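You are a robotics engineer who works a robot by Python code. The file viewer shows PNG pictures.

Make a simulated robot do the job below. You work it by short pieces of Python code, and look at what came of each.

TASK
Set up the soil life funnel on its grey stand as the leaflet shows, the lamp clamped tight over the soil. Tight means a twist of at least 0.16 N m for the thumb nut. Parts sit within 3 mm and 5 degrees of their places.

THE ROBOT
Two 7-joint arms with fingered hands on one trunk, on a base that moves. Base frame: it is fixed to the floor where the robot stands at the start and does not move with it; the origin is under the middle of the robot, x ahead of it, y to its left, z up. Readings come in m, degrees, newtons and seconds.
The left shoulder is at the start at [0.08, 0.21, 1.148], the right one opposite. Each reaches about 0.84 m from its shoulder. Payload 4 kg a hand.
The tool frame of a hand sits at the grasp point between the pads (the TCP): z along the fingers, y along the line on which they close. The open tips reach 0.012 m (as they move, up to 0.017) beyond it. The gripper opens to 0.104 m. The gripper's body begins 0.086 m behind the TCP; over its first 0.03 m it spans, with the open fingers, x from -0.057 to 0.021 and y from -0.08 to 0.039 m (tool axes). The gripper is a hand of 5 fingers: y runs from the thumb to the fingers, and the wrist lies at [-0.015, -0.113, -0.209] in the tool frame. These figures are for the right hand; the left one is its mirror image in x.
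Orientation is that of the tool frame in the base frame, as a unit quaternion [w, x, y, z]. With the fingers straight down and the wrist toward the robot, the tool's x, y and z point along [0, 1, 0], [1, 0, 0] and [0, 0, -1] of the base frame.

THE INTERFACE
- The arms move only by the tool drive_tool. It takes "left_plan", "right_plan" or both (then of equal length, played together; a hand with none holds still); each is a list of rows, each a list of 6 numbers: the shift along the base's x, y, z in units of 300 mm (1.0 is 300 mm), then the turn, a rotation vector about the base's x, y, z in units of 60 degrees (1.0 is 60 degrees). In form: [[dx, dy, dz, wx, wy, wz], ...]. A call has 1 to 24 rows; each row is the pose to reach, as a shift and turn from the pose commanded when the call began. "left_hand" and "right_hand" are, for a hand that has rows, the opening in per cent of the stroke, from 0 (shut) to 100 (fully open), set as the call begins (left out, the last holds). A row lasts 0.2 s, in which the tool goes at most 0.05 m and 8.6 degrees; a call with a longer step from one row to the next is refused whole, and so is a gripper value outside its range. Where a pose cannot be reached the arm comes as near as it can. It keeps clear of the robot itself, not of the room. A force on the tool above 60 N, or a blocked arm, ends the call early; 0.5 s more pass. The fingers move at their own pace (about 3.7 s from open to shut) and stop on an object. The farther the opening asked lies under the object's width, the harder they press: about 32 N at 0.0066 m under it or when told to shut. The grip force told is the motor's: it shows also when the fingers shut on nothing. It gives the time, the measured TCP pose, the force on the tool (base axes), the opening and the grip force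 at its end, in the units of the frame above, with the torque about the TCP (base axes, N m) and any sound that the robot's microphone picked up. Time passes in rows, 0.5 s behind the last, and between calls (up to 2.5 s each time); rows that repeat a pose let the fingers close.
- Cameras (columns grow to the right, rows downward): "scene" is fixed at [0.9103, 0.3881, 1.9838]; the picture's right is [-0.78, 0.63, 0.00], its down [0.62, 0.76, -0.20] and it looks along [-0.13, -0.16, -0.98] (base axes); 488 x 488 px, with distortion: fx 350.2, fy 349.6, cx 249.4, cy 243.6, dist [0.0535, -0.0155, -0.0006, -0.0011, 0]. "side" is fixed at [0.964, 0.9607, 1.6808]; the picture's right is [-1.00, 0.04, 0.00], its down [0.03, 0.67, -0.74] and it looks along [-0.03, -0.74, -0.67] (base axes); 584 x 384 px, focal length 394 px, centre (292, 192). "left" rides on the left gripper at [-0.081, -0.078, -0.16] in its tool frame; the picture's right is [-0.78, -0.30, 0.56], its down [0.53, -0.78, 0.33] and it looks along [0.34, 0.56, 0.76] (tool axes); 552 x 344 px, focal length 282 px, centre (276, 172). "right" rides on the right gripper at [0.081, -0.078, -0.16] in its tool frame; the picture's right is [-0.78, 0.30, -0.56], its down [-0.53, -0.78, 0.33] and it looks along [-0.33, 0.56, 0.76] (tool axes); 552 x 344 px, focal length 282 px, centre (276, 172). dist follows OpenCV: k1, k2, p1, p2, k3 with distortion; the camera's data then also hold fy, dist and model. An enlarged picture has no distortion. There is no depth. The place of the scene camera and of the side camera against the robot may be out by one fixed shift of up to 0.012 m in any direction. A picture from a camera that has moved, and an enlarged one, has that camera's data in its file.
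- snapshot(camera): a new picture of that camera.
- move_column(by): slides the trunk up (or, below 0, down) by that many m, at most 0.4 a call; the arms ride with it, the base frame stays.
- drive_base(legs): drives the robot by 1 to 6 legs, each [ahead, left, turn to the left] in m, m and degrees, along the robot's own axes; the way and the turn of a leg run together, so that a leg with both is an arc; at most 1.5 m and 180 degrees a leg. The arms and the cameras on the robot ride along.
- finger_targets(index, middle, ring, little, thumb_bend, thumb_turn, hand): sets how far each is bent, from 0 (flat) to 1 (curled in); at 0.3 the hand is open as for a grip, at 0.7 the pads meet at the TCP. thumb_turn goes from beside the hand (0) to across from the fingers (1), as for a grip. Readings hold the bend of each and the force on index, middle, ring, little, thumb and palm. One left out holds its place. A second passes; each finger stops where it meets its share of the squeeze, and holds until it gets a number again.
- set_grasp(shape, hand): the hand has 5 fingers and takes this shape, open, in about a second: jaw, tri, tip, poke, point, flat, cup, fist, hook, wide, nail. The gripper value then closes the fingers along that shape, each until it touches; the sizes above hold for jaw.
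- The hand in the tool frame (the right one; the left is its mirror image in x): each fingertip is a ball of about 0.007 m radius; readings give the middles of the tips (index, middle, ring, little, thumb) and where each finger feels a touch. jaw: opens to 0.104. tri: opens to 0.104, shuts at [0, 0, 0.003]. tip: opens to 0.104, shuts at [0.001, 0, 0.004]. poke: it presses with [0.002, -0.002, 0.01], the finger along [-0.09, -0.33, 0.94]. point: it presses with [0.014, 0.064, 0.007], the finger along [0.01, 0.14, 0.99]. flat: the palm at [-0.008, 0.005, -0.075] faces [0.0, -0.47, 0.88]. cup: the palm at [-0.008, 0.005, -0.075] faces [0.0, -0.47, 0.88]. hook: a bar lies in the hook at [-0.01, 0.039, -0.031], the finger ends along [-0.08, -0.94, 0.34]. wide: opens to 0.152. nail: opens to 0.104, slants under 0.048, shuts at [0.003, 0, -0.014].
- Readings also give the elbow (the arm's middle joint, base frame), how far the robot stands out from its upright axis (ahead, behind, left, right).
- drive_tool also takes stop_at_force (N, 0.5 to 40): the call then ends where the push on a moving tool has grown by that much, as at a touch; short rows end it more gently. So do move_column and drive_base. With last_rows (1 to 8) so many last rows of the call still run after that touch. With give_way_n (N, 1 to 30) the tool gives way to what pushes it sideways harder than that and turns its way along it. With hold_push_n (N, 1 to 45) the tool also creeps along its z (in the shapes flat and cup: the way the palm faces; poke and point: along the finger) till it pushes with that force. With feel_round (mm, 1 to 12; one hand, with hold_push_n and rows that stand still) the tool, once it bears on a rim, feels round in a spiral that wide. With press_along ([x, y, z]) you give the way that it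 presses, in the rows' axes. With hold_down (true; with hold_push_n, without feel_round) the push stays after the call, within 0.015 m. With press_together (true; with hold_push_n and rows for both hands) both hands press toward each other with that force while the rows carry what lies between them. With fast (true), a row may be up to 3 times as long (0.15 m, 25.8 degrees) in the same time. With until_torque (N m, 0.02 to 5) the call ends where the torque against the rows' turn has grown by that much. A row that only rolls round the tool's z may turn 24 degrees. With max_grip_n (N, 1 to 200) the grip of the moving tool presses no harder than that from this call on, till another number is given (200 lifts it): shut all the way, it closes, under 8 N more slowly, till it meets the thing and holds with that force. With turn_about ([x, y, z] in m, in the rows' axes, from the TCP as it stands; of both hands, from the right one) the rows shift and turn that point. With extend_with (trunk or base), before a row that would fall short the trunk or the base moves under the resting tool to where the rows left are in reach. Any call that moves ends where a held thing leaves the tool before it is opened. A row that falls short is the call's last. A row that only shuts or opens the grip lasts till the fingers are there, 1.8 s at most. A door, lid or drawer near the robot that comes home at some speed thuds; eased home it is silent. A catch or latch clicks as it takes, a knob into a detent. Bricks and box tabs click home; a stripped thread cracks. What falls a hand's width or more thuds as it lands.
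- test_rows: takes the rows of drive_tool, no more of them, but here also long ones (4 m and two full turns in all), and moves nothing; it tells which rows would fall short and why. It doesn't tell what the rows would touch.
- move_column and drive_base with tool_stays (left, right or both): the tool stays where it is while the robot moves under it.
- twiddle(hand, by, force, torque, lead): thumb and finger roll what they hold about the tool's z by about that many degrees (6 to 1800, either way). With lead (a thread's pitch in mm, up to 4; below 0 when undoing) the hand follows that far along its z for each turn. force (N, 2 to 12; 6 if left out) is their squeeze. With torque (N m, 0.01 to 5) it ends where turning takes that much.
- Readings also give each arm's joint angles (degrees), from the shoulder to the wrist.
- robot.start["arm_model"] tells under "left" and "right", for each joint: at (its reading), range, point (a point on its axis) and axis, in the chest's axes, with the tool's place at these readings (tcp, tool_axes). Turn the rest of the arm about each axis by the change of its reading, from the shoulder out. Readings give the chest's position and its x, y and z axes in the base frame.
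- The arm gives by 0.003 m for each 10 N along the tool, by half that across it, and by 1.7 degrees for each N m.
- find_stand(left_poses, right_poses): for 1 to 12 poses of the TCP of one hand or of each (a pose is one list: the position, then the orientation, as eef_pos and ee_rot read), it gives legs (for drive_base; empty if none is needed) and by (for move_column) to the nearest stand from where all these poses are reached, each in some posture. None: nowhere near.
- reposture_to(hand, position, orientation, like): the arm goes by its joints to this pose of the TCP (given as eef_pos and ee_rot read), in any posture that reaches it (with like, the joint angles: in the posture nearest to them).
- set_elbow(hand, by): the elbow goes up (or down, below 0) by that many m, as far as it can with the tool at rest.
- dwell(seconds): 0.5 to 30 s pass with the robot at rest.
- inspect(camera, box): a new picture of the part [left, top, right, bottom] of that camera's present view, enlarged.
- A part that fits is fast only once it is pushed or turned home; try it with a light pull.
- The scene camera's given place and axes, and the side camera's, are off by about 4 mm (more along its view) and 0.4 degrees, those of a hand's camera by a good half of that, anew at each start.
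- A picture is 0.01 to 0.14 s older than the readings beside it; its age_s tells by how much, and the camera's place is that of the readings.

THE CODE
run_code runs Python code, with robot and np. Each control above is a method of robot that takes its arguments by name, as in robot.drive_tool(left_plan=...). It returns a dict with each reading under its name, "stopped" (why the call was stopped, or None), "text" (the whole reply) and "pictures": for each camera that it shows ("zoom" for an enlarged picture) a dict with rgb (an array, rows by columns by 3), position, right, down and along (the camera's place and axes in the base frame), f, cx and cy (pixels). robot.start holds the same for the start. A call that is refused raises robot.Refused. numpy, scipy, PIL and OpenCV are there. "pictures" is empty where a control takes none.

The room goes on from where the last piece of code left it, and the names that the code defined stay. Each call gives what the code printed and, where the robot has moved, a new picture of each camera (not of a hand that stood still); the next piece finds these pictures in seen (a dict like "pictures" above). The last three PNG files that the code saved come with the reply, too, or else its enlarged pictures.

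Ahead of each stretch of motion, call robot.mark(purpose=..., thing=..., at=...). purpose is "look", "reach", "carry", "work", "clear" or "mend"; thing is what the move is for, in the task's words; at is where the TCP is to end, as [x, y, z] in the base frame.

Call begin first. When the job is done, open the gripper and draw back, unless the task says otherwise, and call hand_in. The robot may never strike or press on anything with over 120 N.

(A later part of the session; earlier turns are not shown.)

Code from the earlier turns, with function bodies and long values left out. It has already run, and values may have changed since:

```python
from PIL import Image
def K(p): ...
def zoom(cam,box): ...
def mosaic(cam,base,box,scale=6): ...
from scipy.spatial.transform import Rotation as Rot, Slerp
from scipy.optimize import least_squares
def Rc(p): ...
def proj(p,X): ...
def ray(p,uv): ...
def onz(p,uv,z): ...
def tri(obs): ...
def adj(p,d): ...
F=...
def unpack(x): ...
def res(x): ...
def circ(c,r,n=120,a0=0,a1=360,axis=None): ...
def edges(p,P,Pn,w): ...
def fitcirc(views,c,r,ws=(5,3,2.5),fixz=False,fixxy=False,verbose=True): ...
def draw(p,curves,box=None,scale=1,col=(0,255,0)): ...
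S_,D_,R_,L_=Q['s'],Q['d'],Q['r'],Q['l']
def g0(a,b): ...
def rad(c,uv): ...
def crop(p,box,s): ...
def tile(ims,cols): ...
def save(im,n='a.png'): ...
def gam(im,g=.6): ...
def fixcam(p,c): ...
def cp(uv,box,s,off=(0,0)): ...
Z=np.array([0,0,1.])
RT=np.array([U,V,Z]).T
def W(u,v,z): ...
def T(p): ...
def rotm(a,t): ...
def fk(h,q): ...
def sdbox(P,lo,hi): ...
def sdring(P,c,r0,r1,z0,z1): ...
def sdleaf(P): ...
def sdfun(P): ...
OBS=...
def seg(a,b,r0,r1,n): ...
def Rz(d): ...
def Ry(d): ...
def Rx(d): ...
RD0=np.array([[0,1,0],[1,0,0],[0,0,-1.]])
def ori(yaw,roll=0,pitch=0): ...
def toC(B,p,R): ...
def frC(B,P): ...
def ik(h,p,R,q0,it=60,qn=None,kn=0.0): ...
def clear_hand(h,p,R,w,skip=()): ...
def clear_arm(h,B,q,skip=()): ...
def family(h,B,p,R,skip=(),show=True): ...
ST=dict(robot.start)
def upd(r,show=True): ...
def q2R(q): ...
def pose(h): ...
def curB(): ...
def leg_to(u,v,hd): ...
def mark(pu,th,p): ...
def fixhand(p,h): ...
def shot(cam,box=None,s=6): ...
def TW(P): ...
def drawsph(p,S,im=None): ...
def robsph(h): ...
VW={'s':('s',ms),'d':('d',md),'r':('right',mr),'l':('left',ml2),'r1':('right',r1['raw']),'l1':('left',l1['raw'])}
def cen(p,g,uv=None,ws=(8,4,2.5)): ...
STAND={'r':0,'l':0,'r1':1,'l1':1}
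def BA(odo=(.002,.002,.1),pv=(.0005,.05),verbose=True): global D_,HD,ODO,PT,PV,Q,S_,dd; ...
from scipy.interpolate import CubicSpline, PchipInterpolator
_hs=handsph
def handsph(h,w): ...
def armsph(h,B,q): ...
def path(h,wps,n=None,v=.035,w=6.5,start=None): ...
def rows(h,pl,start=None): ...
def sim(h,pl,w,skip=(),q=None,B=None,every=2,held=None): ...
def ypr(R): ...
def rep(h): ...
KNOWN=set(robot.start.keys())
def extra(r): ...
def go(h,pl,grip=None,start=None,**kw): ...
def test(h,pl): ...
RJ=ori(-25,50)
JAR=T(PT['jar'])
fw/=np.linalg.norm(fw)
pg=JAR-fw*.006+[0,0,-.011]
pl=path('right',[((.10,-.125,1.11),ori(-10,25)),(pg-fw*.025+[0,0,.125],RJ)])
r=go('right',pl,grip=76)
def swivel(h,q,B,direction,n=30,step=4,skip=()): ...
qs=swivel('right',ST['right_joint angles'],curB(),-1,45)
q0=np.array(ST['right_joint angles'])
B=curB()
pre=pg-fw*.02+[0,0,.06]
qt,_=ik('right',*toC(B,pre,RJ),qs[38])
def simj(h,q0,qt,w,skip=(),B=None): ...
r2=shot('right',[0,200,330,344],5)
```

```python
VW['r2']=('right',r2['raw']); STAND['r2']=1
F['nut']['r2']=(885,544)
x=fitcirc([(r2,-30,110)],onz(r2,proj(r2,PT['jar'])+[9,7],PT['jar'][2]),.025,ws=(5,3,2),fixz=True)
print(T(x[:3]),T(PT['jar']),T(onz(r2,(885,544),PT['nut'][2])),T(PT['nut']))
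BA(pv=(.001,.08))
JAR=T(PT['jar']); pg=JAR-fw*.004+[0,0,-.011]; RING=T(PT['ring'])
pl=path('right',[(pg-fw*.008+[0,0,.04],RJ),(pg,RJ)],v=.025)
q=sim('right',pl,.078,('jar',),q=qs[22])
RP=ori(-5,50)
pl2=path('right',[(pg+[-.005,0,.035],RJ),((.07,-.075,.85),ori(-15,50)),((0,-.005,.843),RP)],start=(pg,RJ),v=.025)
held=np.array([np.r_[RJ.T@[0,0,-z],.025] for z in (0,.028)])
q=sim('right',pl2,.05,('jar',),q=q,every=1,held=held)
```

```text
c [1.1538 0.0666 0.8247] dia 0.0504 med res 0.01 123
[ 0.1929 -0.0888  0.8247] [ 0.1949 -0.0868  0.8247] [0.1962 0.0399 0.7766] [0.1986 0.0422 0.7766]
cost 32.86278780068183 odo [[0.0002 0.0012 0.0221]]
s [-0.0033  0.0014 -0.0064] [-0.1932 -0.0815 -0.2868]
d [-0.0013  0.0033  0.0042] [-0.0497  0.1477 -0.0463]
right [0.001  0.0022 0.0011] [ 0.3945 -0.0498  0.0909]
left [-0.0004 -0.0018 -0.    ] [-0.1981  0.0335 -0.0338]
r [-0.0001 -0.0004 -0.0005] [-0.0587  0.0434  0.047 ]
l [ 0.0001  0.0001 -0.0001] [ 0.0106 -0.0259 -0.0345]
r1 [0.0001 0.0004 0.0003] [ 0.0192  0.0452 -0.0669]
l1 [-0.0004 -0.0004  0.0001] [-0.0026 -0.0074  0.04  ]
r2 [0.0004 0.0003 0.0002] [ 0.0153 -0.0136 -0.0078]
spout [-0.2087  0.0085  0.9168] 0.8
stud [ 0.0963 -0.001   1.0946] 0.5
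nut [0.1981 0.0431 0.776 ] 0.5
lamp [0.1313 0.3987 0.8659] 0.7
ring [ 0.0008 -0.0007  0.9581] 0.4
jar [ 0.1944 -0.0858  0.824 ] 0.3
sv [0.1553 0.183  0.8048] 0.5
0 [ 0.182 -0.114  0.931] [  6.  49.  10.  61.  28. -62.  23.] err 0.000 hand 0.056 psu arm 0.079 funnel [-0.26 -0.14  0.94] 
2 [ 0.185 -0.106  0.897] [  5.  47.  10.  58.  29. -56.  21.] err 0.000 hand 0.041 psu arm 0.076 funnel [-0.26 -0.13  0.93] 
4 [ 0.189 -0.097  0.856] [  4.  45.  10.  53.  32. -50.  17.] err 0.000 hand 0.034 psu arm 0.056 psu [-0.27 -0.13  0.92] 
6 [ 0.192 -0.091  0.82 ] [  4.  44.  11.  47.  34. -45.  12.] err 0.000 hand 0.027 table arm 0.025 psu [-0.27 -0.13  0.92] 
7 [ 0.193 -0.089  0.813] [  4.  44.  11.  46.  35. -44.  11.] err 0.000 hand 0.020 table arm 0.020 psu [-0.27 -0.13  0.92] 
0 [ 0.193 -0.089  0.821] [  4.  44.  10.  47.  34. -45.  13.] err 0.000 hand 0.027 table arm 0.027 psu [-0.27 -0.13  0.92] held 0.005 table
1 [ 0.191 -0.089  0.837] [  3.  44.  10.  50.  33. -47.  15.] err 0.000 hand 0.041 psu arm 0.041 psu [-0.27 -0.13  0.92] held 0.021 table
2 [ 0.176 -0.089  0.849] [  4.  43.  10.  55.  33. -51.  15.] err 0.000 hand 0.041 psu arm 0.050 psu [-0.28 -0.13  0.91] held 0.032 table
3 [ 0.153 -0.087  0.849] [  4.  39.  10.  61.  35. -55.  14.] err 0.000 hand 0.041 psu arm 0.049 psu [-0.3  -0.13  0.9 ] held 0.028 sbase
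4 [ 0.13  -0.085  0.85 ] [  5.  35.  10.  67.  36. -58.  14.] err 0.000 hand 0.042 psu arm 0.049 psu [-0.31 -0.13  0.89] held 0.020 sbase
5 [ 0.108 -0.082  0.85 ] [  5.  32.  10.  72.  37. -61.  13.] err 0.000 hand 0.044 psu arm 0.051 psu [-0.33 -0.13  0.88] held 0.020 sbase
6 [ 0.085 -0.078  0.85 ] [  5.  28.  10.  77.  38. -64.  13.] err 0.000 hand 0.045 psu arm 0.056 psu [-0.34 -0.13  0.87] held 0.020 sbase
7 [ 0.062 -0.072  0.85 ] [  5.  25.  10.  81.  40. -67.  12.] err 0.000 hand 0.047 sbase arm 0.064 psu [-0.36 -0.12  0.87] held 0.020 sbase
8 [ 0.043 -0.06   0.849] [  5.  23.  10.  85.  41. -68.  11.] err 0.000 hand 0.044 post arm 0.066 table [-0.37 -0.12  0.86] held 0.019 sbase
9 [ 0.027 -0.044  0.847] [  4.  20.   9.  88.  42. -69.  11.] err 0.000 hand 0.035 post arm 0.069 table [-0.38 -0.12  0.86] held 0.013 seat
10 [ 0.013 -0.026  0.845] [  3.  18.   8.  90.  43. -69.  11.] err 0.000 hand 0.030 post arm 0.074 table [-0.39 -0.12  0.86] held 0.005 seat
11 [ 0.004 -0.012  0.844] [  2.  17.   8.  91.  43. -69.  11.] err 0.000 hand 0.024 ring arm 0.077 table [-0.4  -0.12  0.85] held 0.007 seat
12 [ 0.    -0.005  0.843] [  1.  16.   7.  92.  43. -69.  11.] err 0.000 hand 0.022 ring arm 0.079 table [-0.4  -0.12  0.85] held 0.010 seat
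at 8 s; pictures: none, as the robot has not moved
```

```python
pg=pg+[-.0005,-.0005,0]
mark('reach','jar',pg)
r=upd(robot.set_elbow(hand='right',by=-.105),False); rep('right'); extra(r)
if T(ST['right_elbow'])[1]<-.10:
    pl=path('right',[(pg-fw*.008+[0,0,.04],RJ),(pg,RJ)],v=.025)
    q=sim('right',pl,.078,('jar',),every=10)
    r=go('right',pl,grip=72); print(pg)
    r3=shot('right',[180,100,380,300],5); d3=shot('side',[170,110,330,260],6)
    cs=[circ(PT['jar'],.025,60),circ(PT['jar']-[0,0,.064],.025,60)]
    save(tile([gam(draw(r3,cs)),gam(draw(d3,cs))],2))
```

```text
t 9.4 stopped None | right [ 0.181  -0.1176  0.939 ] yaw/roll/pitch [-25.03  49.76   0.06] F [0.  0.  0.4] M [-0.03  0.01  0.  ] w 0.0775 grip 0.1 [0.0, 0.0, 0.0, 0.0, 0.0, 0.1]
   q [-0.4, 49.8, 22.3, 63.8, 21.7, -65.6, 18.8] elbow [-0.252 -0.11   0.94 ] chest z 1.1476 tips [[0.0088, 0.0469, 0.0038], [-0.0097, 0.0469, 0.0043], [-0.0251, -0.0072, -0.0547], [-0.0367, -0.0074, -0.0611], [-0.0001, -0.0472, 0.0032]]
0 [ 0.182 -0.116  0.932] [ -0.  50.  22.  61.  22. -64.  18.] err 0.000 hand 0.056 psu arm 0.054 funnel [-0.25 -0.11  0.94] 
7 [ 0.192 -0.09   0.813] [ -2.  45.  24.  46.  29. -46.   6.] err 0.000 hand 0.020 table arm 0.020 psu [-0.27 -0.11  0.92] 
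t 11.4 stopped None | right [ 0.1921 -0.0866  0.8128] yaw/roll/pitch [-24.96  49.94   0.09] F [ 0.1 -0.   0.5] M [0.02 0.   0.02] w 0.0764 grip 0.0 [0.0, 0.1, 0.2, 0.1, 0.1, 0.0]
   q [-2.6, 43.6, 23.6, 48.7, 29.3, -46.2, 7.3] elbow [-0.272 -0.107  0.918] chest z 1.1475 tips [[0.009, 0.0453, 0.0042], [-0.0078, 0.0444, 0.004], [-0.024, -0.0076, -0.0551], [-0.0358, -0.0081, -0.061], [-0.0002, -0.0457, 0.0034]]
   > right joints allow a turn about the tool's z of: [80.0, -50.0]
[ 0.1922 -0.09    0.813 ]
at 11 s; pictures: scene, right, side, a.png
```

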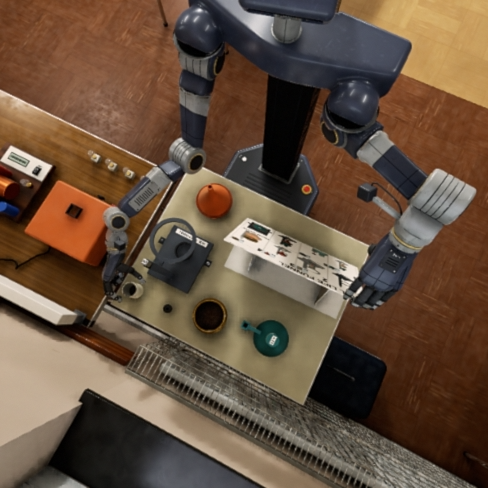

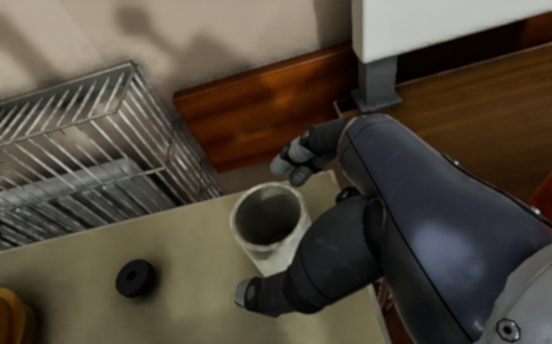

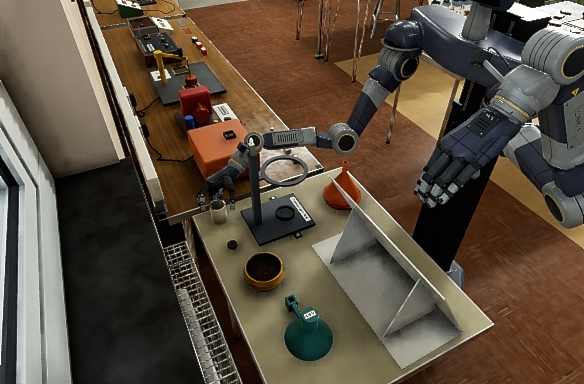

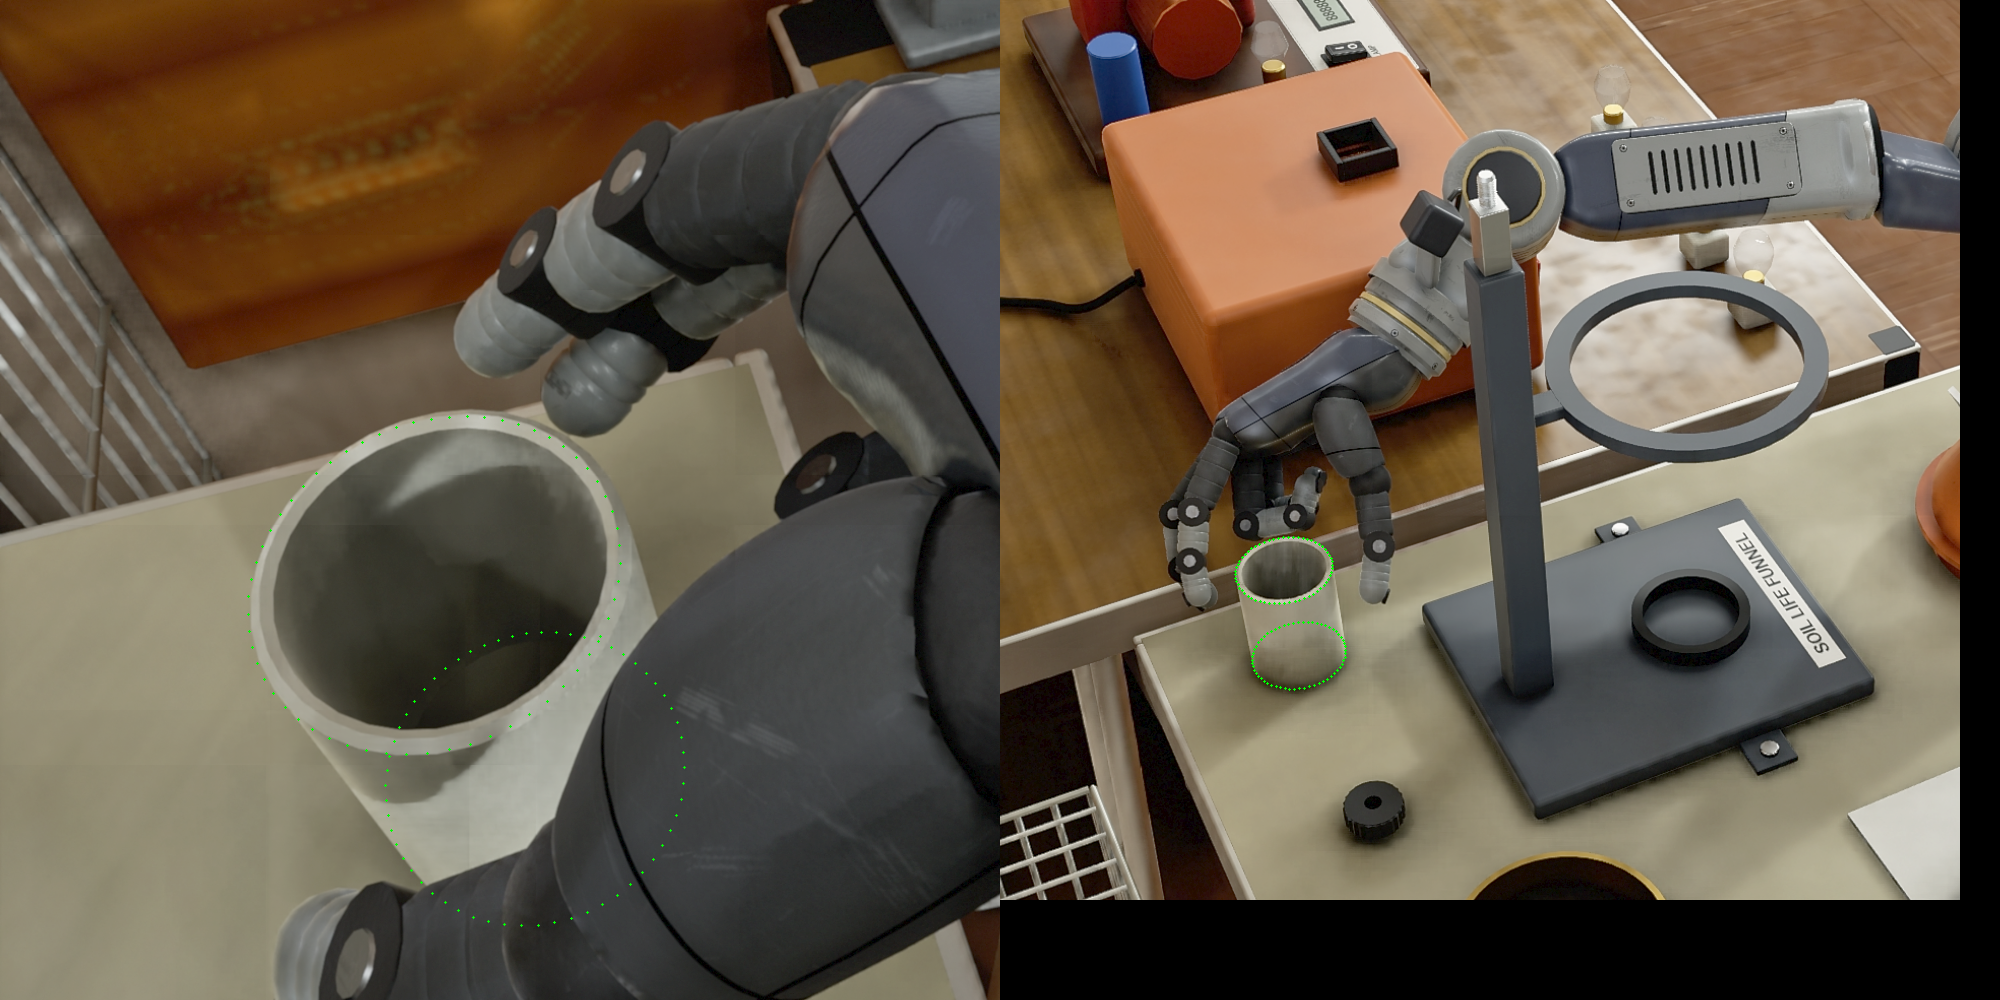

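```python
CMD={'right':(np.array([.1925,-.0873,.8128]),RJ),'left':pose('left')}
def path(h,wps,n=None,v=.035,w=6.5,start=None,_p=path): return _p(h,wps,n,v,w,start or CMD[h])
def rows(h,pl,start=None,_r=rows): return _r(h,pl,start or CMD[h])
def go(h,pl,grip=None,**kw):
    a={h+'_plan':rows(h,pl)}
    if grip is not None: a[h+'_hand']=grip
    r=upd(robot.drive_tool(**a,**kw),False); rep(h); extra(r)
    CMD[h]=(np.array(pl[-1][0],float),pl[-1][1]) if r['stopped'] is None and 'hold_push_n' not in kw and 'give_way_n' not in kw else pose(h)
    print('   meas-cmd',pose(h)[0]-pl[-1][0]); return r
r=go('right',[(pg+[0,.0005,0],RJ)]*3,grip=0,max_grip_n=16)
```

```text
t 12.4 stopped None | right [ 0.1918 -0.0901  0.8116] yaw/roll/pitch [-24.96  49.94   0.09] F [ 0.7 -0.1  0. ] M [ 0.01  0.03 -0.01] w 0.0529 grip 0.1 [0.1, 0.0, 0.0, 0.0, 0.1, 0.0]
   q [-2.4, 43.6, 23.6, 48.8, 29.4, -46.5, 7.1] elbow [-0.272 -0.105  0.918] chest z 1.1475 tips [[0.0092, 0.0319, 0.0042], [-0.0077, 0.0313, 0.0032], [-0.024, -0.0076, -0.0551], [-0.0358, -0.0081, -0.061], [0.0002, -0.036, 0.0035]]
   > left_mean force: [0.24, -0.24, -0.22]
   > right_mean force: [0.18, -0.01, 0.36]
   > right joints allow a turn about the tool's z of: [80.0, -50.0]
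   meas-cmd [-0.0004 -0.0006 -0.0014]
at 13 s; pictures: scene, right, side
```

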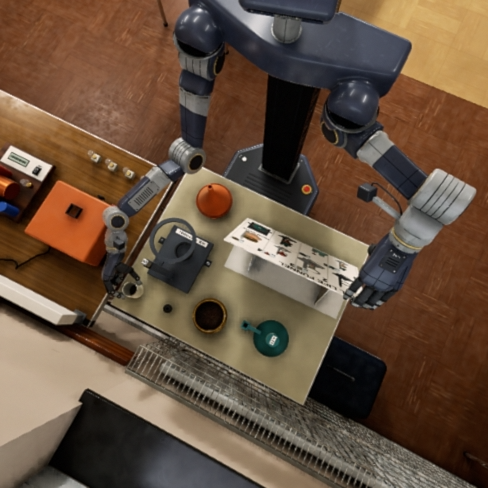

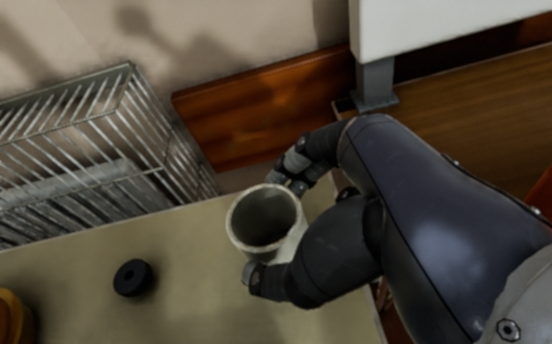

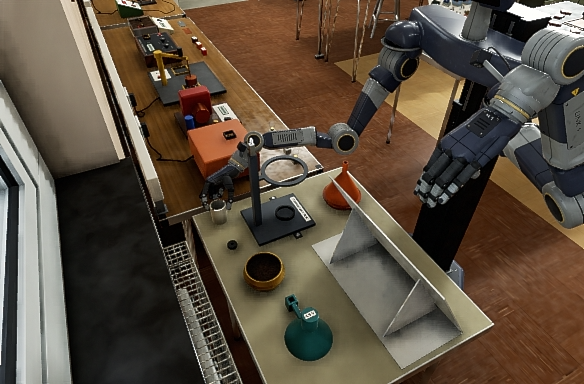

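```python
r=robot.snapshot(camera='right'); print(r['text'])
```

```text
taken
at 13 s; pictures: none, as the robot has not moved
```

```python
r=upd(robot.dwell(seconds=.5),False); rep('right'); extra(r)
r4=shot('right',[180,130,350,310],5); save(gam(draw(r4,cs)))
```

```text
t 13.1 stopped None | right [ 0.1919 -0.09    0.8116] yaw/roll/pitch [-24.96  49.94   0.09] F [-0.5  0.1 -0.5] M [-0.02 -0.07 -0.03] w 0.0433 grip 16.3 [4.8, 5.6, 0.1, 0.1, 10.8, 0.0]
   q [-2.4, 43.6, 23.6, 48.8, 29.4, -46.5, 7.1] elbow [-0.272 -0.105  0.918] chest z 1.1475 tips [[0.0083, 0.0269, 0.0042], [-0.0076, 0.0257, 0.0047], [-0.0248, -0.0068, -0.0576], [-0.0362, -0.0077, -0.0638], [-0.0007, -0.0319, 0.003]]
   > left_mean force: [0.09, 0.25, -0.19]
   > right_mean force: [0.07, 0.27, -0.02]
   > right_touch: [[0.0069, 0.0235, 0.0024], [-0.0082, 0.0222, 0.0043], -, -, [0.001, -0.0273, 0.0019]]
at 13 s; pictures: scene, right, side, a.png
```

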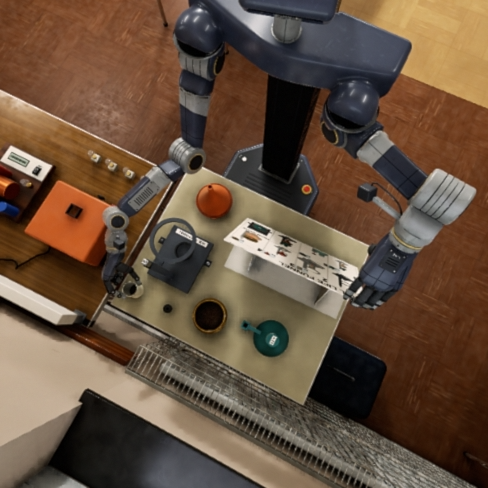

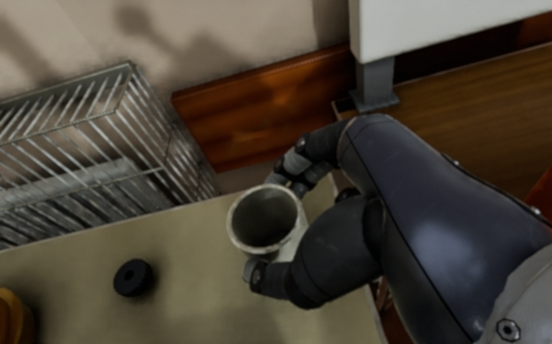

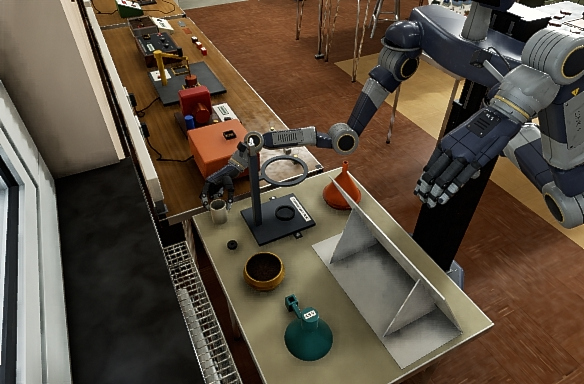

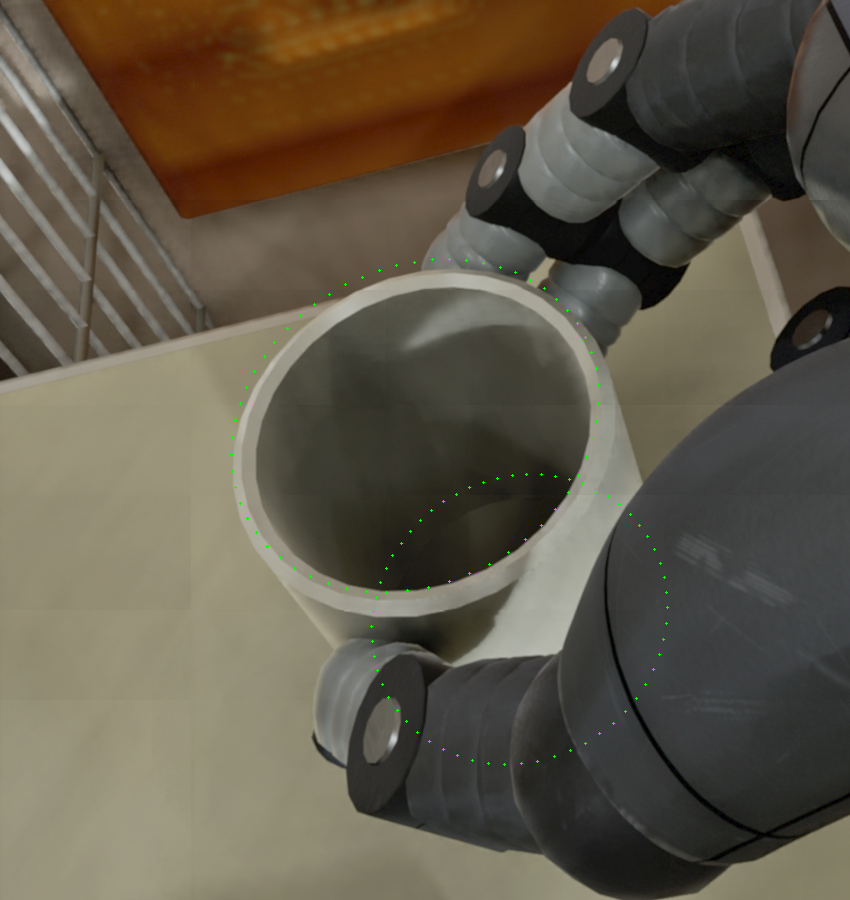

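```python
p,R=pose('right'); jt=R.T@(JAR-p)+[0,-.002,0]   # jar top centre in tool
hov=np.r_[RING[:2],.8565]-RP@jt
mark('carry','jar',hov-[0,0,.02])
pl=path('right',[(pg+[-.005,0,.033],RJ),((.07,-.075,.852),ori(-15,50)),((.008,-.022,.849),ori(-7,50)),(hov,RP)],v=.025)
r=go('right',pl)
r5=shot('right',[150,130,380,344],5); d5=shot('side',[240,160,330,240],6); s5=shot('scene',[140,210,222,292],6)
p,R=pose('right'); jc=W(*(p+R@jt)); SEAT=np.r_[PT['ring'][:2],PT['ring'][2]-.1743]
cs=[circ(jc,.025,60),circ(jc-[0,0,.064],.025,60),circ(SEAT,.026,60),circ(SEAT,.032,60)]
save(gam(draw(r5,cs))); save(tile([gam(draw(d5,cs,scale=2)),gam(draw(s5,cs,scale=2))],2),'b.png')
```

```text
t 16.1 stopped None | right [ 0.0016 -0.0058  0.8443] yaw/roll/pitch [-4.88 49.93  0.01] F [ 0.5  0.6 -0.7] M [ 0.03 -0.03  0.03] w 0.0405 grip 15.9 [6.9, 8.5, 0.1, 0.1, 14.9, 0.0]
   q [-9.8, 16.5, 20.4, 92.7, 41.1, -71.0, 9.1] elbow [-0.401 -0.101  0.855] chest z 1.1481 tips [[0.0083, 0.025, 0.0047], [-0.0083, 0.0264, 0.0047], [-0.0251, -0.0054, -0.0653], [-0.0371, -0.0063, -0.0696], [0.0007, -0.0315, 0.0023]]
   > right_touch: [[0.0073, 0.0214, 0.0026], [-0.0086, 0.0221, 0.0037], -, -, [-0.0006, -0.026, 0.0031]]
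   > right joints allow a turn about the tool's z of: [90.0, -140.0]
   meas-cmd [-0.0002 -0.0001  0.0003]
at 16 s; pictures: scene, right, side, a.png
```

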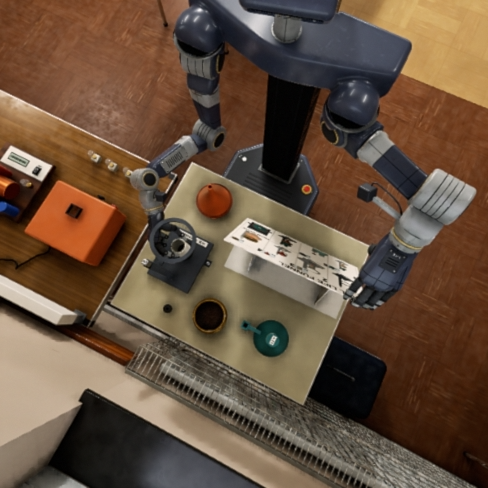

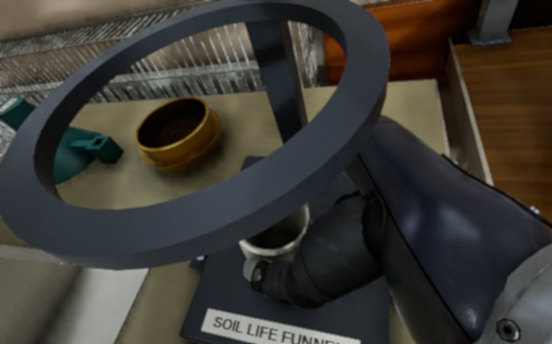

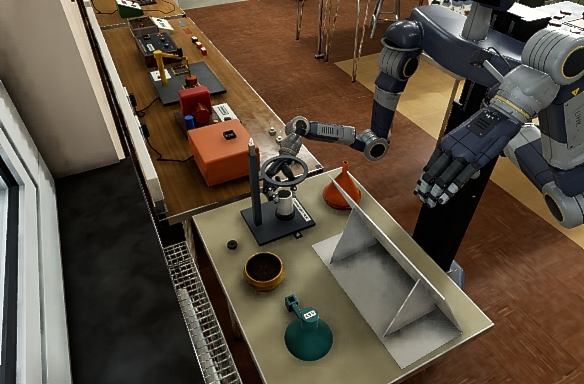

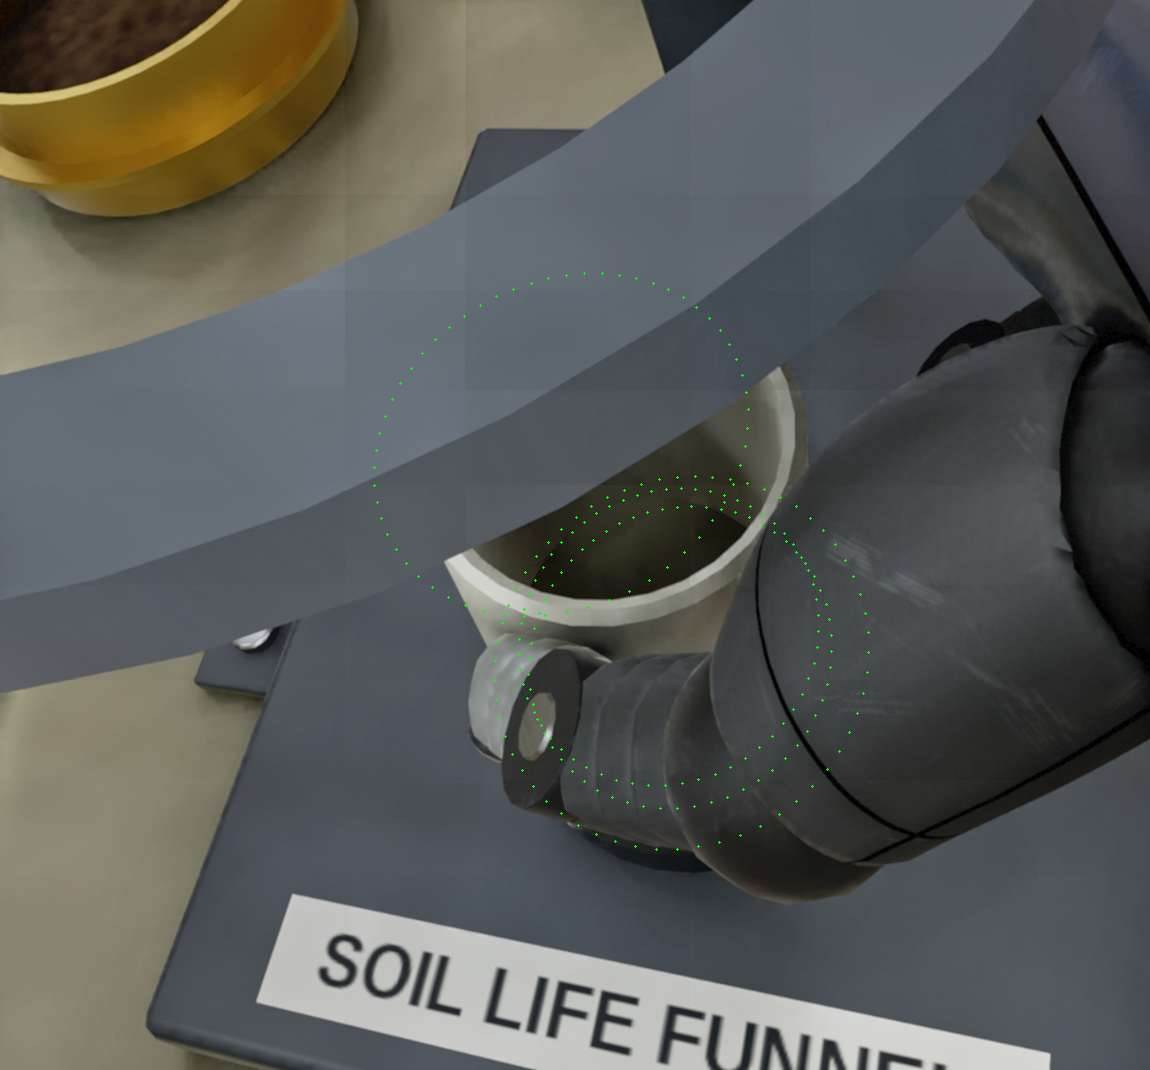

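```python
save(tile([gam(draw(d5,cs,scale=2)),gam(draw(s5,cs,scale=2))],2),'b.png')
```

```text
at 16 s; pictures: none, as the robot has not moved
```

```python
NI=[0]
def show(im):
    NI[0]+=1; n='p%d.png'%NI[0]; Image.fromarray(im).save(n); print(n,im.shape)
show(gam(draw(d5,cs,scale=2))); show(gam(draw(s5,cs,scale=2)))
```

```text
p1.png (960, 1080, 3)
p2.png (984, 984, 3)
at 16 s; pictures: p1.png, p2.png
```

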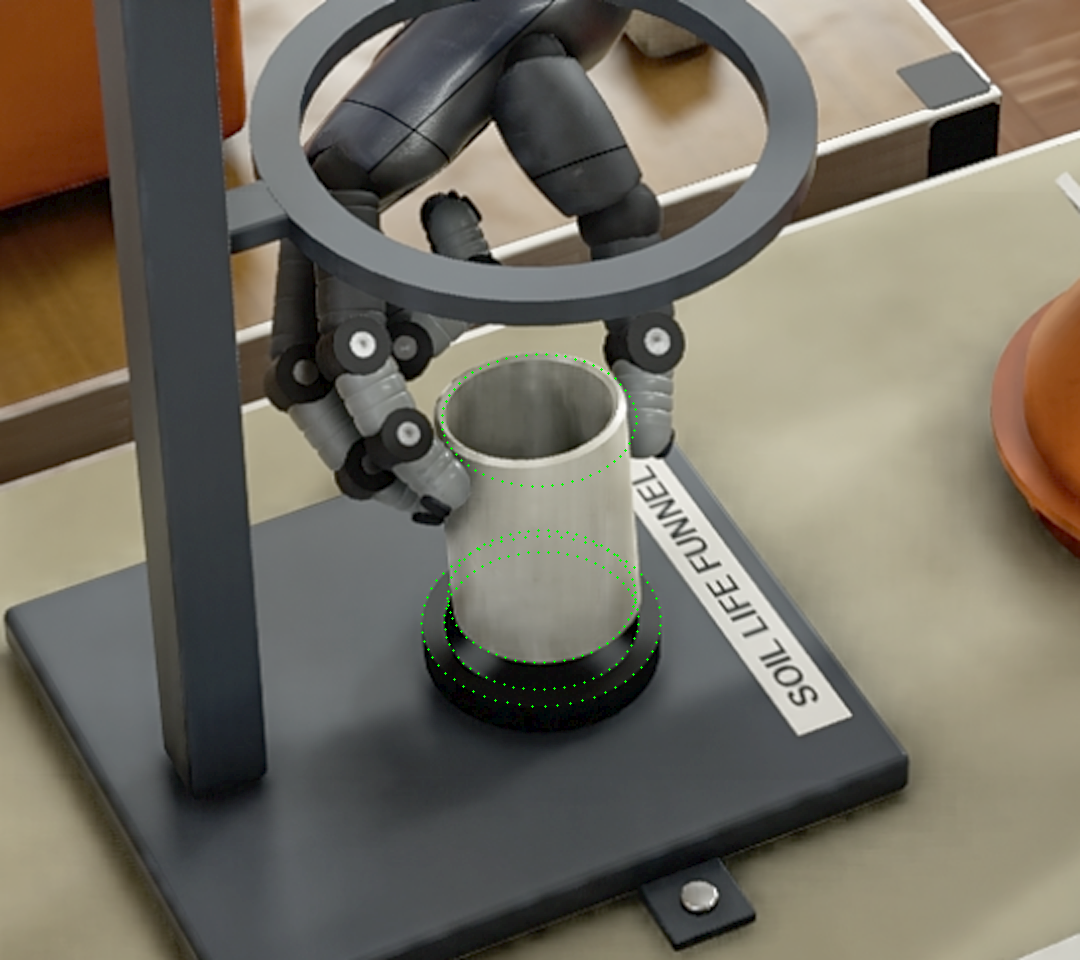

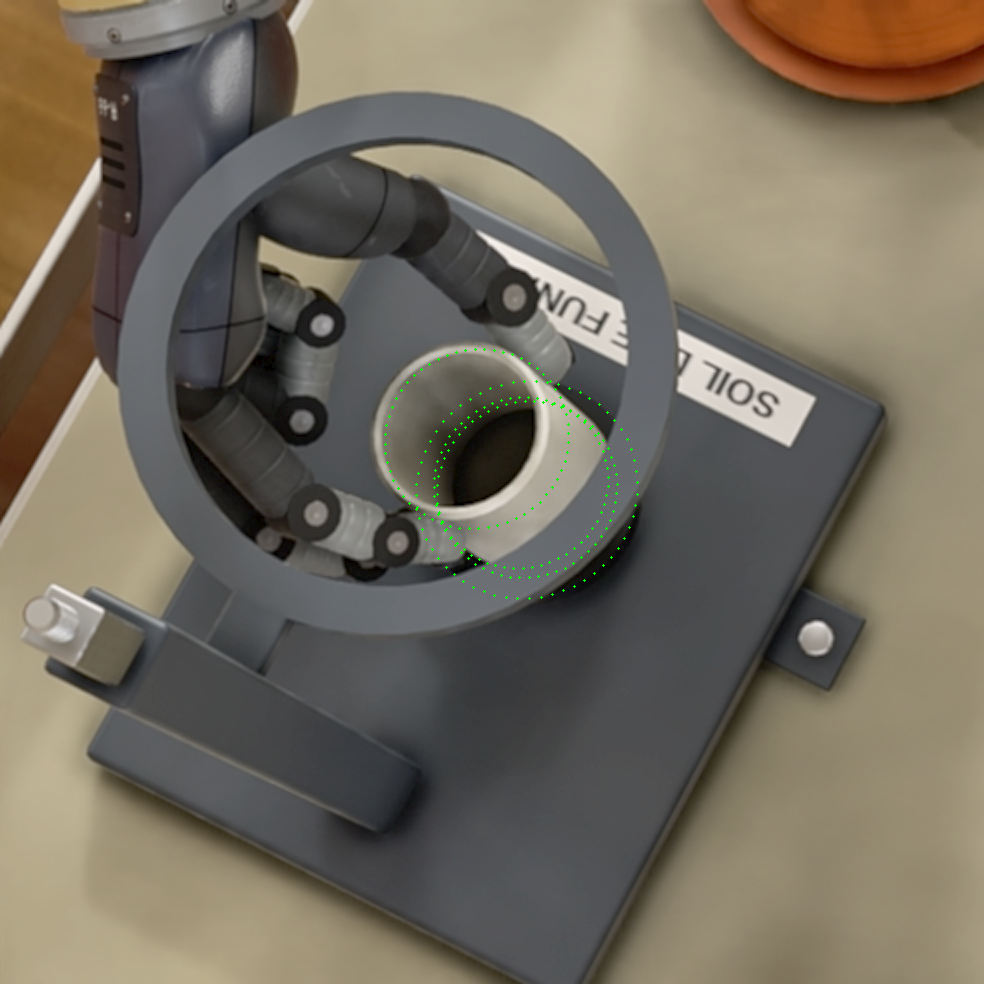

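```python
def fitbody(items,p0,R0,ws=(8,5,3,2),free=(0,1,2,3,4),verbose=True):
    # items: (view, points in body frame, neighbour points); pose in table frame
    p=np.array(p0,float);R=np.array(R0); free=list(free)
    for w in ws:
        E=[(v,P)+edges(v,TW(P@R.T+p),TW(Pn@R.T+p),w) for v,P,Pn in items]
        def pr(y):
            x=np.zeros(6);x[free]=y; return p+x[:3],R@Rot.from_rotvec(x[3:]*20).as_matrix()
        def fs(y):
            pp,RR=pr(y); return [(((proj(v,TW(P@RR.T+pp))-e)*n).sum(1))[ok] for v,P,e,n,ok in E]
        s=least_squares(lambda y:np.concatenate(fs(y)+[y*10]),np.zeros(len(free)),x_scale=.001,loss='cauchy',f_scale=max(.6,w/5)); rs=fs(s.x); p,R=pr(s.x)
    if verbose: print('pos',p,'axis',R[:,2],'res',[(len(r),round(float(np.median(np.abs(r))),2)) for r in rs if len(r)])
    return p,R
def arc(v,z,r,a0=0,a1=360,n=90,c=(0,0)): return (v,circ([c[0],c[1],z],r,n,a0,a1),circ([c[0],c[1],z],r,n,a0+.5,a1+.5))
def drawb(v,items,p,R,box=None,scale=1): return gam(draw(v,[TW(P@R.T+p) for vv,P,_ in items if vv is v],box,scale))
c0=T(tri([(d5,(531/2,410/2)),(s5,(461/2,432/2))])[0])
it=[arc(d5,0,.0216),arc(s5,0,.0216),arc(d5,-.064,.0248,0,135,40),arc(s5,0,.025,170,380,40)]
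jp,jR=fitbody(it,c0,Rx(12),ws=(4,3,2,2))
print('tilt',np.degrees(np.arccos(jR[2,2])),'bottom',jp-.064*jR[:,2],'seat',T(SEAT))
x=fitcirc([S_,D_],SEAT,.026,ws=(3,2)); print(T(x[:3])); SEAT=x[:3]
show(tile([drawb(d5,it,jp,jR,[150,120,400,400],3),drawb(s5,it,jp,jR,[130,120,380,400],3)],2))
```

```text
pos [ 0.0004 -0.0067  0.8553] axis [ 0.0078 -0.1249  0.9921] res [(90, 0.24), (90, 0.24), (40, 0.25), (40, 1.01)]
tilt 7.189148770590786 bottom [-0.0001  0.0013  0.7918] seat [ 0.0008 -0.0007  0.7838]
c [0.9423 0.0679 0.7831] dia 0.0521 med res 0.08 211
[ 0.0006 -0.0009  0.7831]
p3.png (840, 1500, 3)
at 16 s; pictures: p3.png
```

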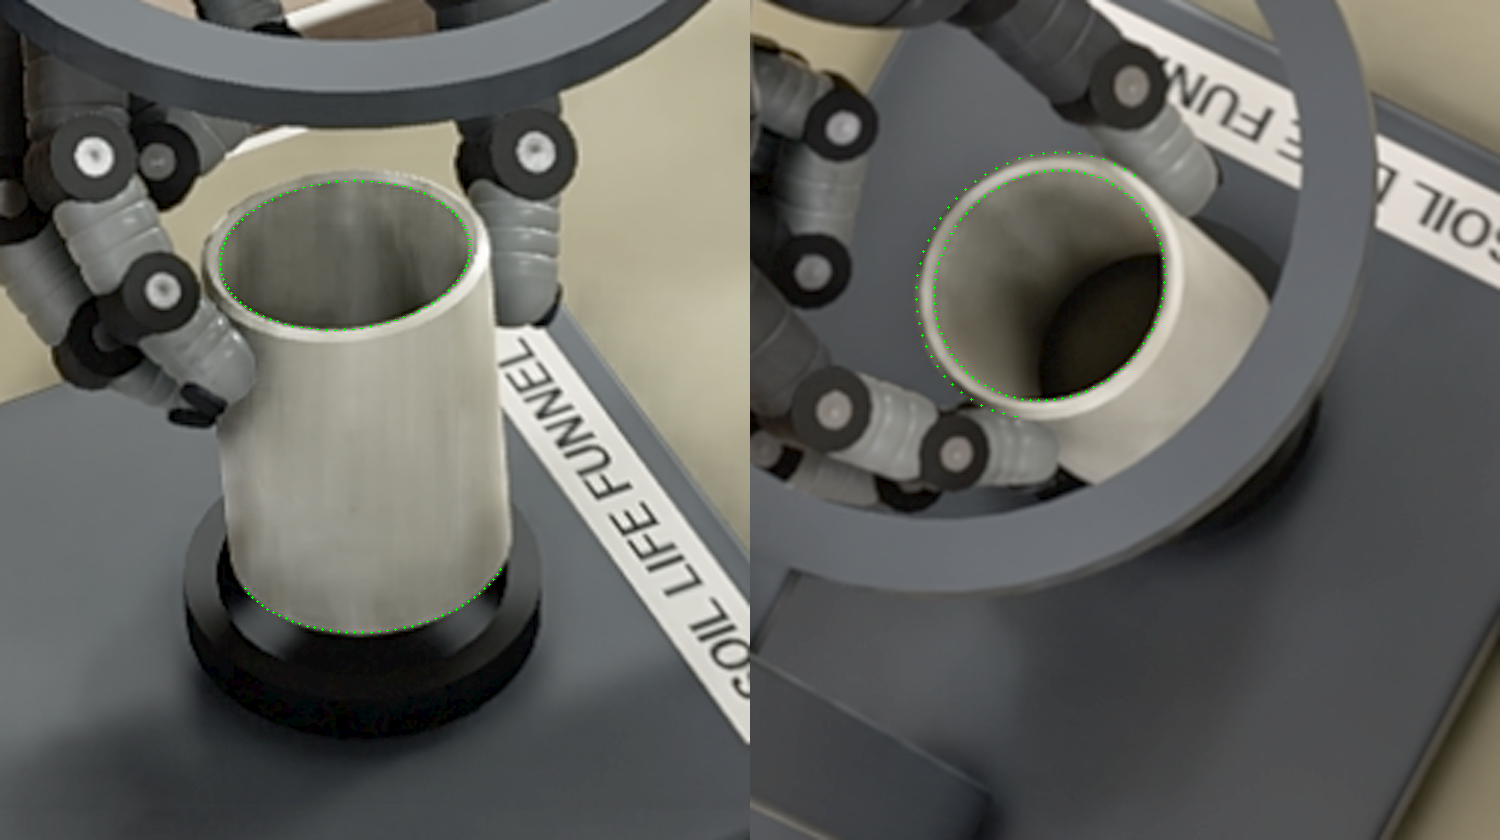

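```python
d6=shot('side',[240,160,330,240],6); s6=shot('scene',[140,210,222,292],6)
it=[arc(d6,0,.0216),arc(s6,0,.0216),arc(d6,-.064,.0248,0,135,40)]
jp,jR=fitbody(it,jp,jR,ws=(3,2,2)); print(jp-.064*jR[:,2])
def align(a,b):
    c=np.cross(a,b); n=np.linalg.norm(c); return Rot.from_rotvec(c/max(n,1e-12)*np.arctan2(n,a@b)).as_matrix()
def tool_for(h,pt,dR,target):
    p,R=CMD[h]; return np.asarray(target)+dR@(p-pt),dR@R
jb=jp-.064*jR[:,2]; dR=align(jR[:,2],Z); se=T(SEAT)
wp=[tool_for('right',jb,dR,[se[0],se[1],z]) for z in (.786,.770)]
for p,R in wp: print(p,ypr(R),clear_hand('right',p,R,.045,('jar','seat','sbase')))
d7=shot('side',[230,100,350,240],6); show(drawsph(d7,robsph('right'),gam(d7['rgb'])))
```

```text
pos [ 0.0004 -0.0069  0.8551] axis [ 0.0088 -0.1241  0.9922] res [(90, 0.23), (90, 0.23), (40, 0.27)]
[-0.0002  0.0011  0.7916]
[ 0.0021 -0.001   0.8389] [-4.93 42.94  1.12] (np.float64(0.009), 'ring')
[ 0.0021 -0.001   0.8229] [-4.93 42.94  1.12] (np.float64(0.023), 'ring')
p4.png (840, 720, 3)
at 16 s; pictures: p4.png
```

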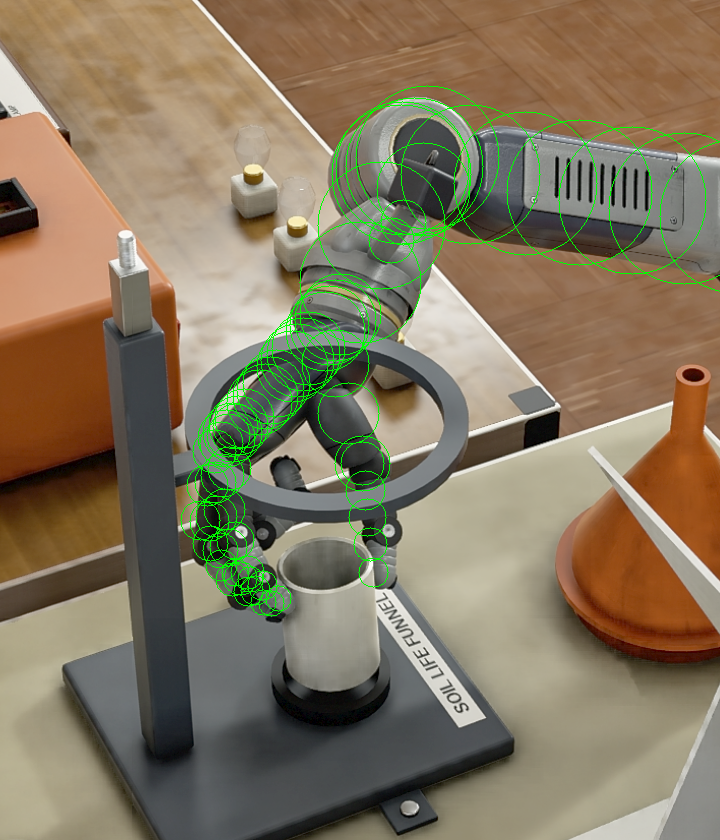

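```python
for k in list(OBS): OBS[k]=(lambda P,f=OBS[k]:f(P+[-.0007,.0007,.003]))
def frac(R,t): return Rot.from_rotvec(Rot.from_matrix(R).as_rotvec()*t).as_matrix()
wp=[tool_for('right',jb,frac(dR,t),[se[0],se[1],z]) for z,t in ((.7865,.65),(.781,.85),(.776,1),(.7705,1))]
mark('carry','jar',wp[-1][0])
pl=path('right',wp,n=8,v=.003,w=2.5)
r=go('right',pl,stop_at_force=3)
d6=shot('side',[240,160,330,240],6); s6=shot('scene',[140,210,222,292],6)
it=[arc(d6,0,.0216),arc(s6,0,.0216)]
jp,jR=fitbody(it,[se[0],se[1],pose('right')[0][2]+.012],np.eye(3),ws=(6,3,2,2))
show(tile([drawb(d6,it,jp,jR,[150,120,400,400],3),drawb(s6,it,jp,jR,[130,120,380,400],3)],2))
```

```text
t 18.4 stopped stopped in row 8 (right hand): the force on the tool changed by as much as was asked; the commanded pose now lies on the row's line, as far along as the tool got | right [ 0.0012 -0.0025  0.8277] yaw/roll/pitch [-4.91 43.19  1.08] F [0.6 0.6 0.8] M [-0.   -0.05  0.04] w 0.0407 grip 15.7 [6.9, 8.4, 0.0, 0.1, 14.9, 0.0]
   q [-11.4, 15.7, 18.2, 93.4, 34.3, -68.6, 9.3] elbow [-0.402 -0.1    0.854] chest z 1.1481 tips [[0.0083, 0.025, 0.0047], [-0.0088, 0.0256, 0.0037], [-0.0249, -0.004, -0.0646], [-0.0371, -0.0063, -0.0696], [0.0006, -0.0306, 0.0033]]
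   > right_touch: [[0.0079, 0.0209, 0.0029], [-0.0084, 0.0227, 0.0039], -, -, [0.0004, -0.0263, 0.0026]]
   > right joints allow a turn about the tool's z of: [190.0, -160.0]
   > stopped in row 8 (right hand): the force on the tool changed by as much as was asked; the commanded pose now lies on the row's line, as far along as the tool got
   meas-cmd [-0.0009 -0.0015  0.0043]
pos [ 0.0008 -0.0014  0.8388] axis [0.0165 0.0106 0.9998] res [(90, 0.23), (90, 0.01)]
p5.png (840, 1500, 3)
at 18 s; pictures: scene, right, side, p5.png
```

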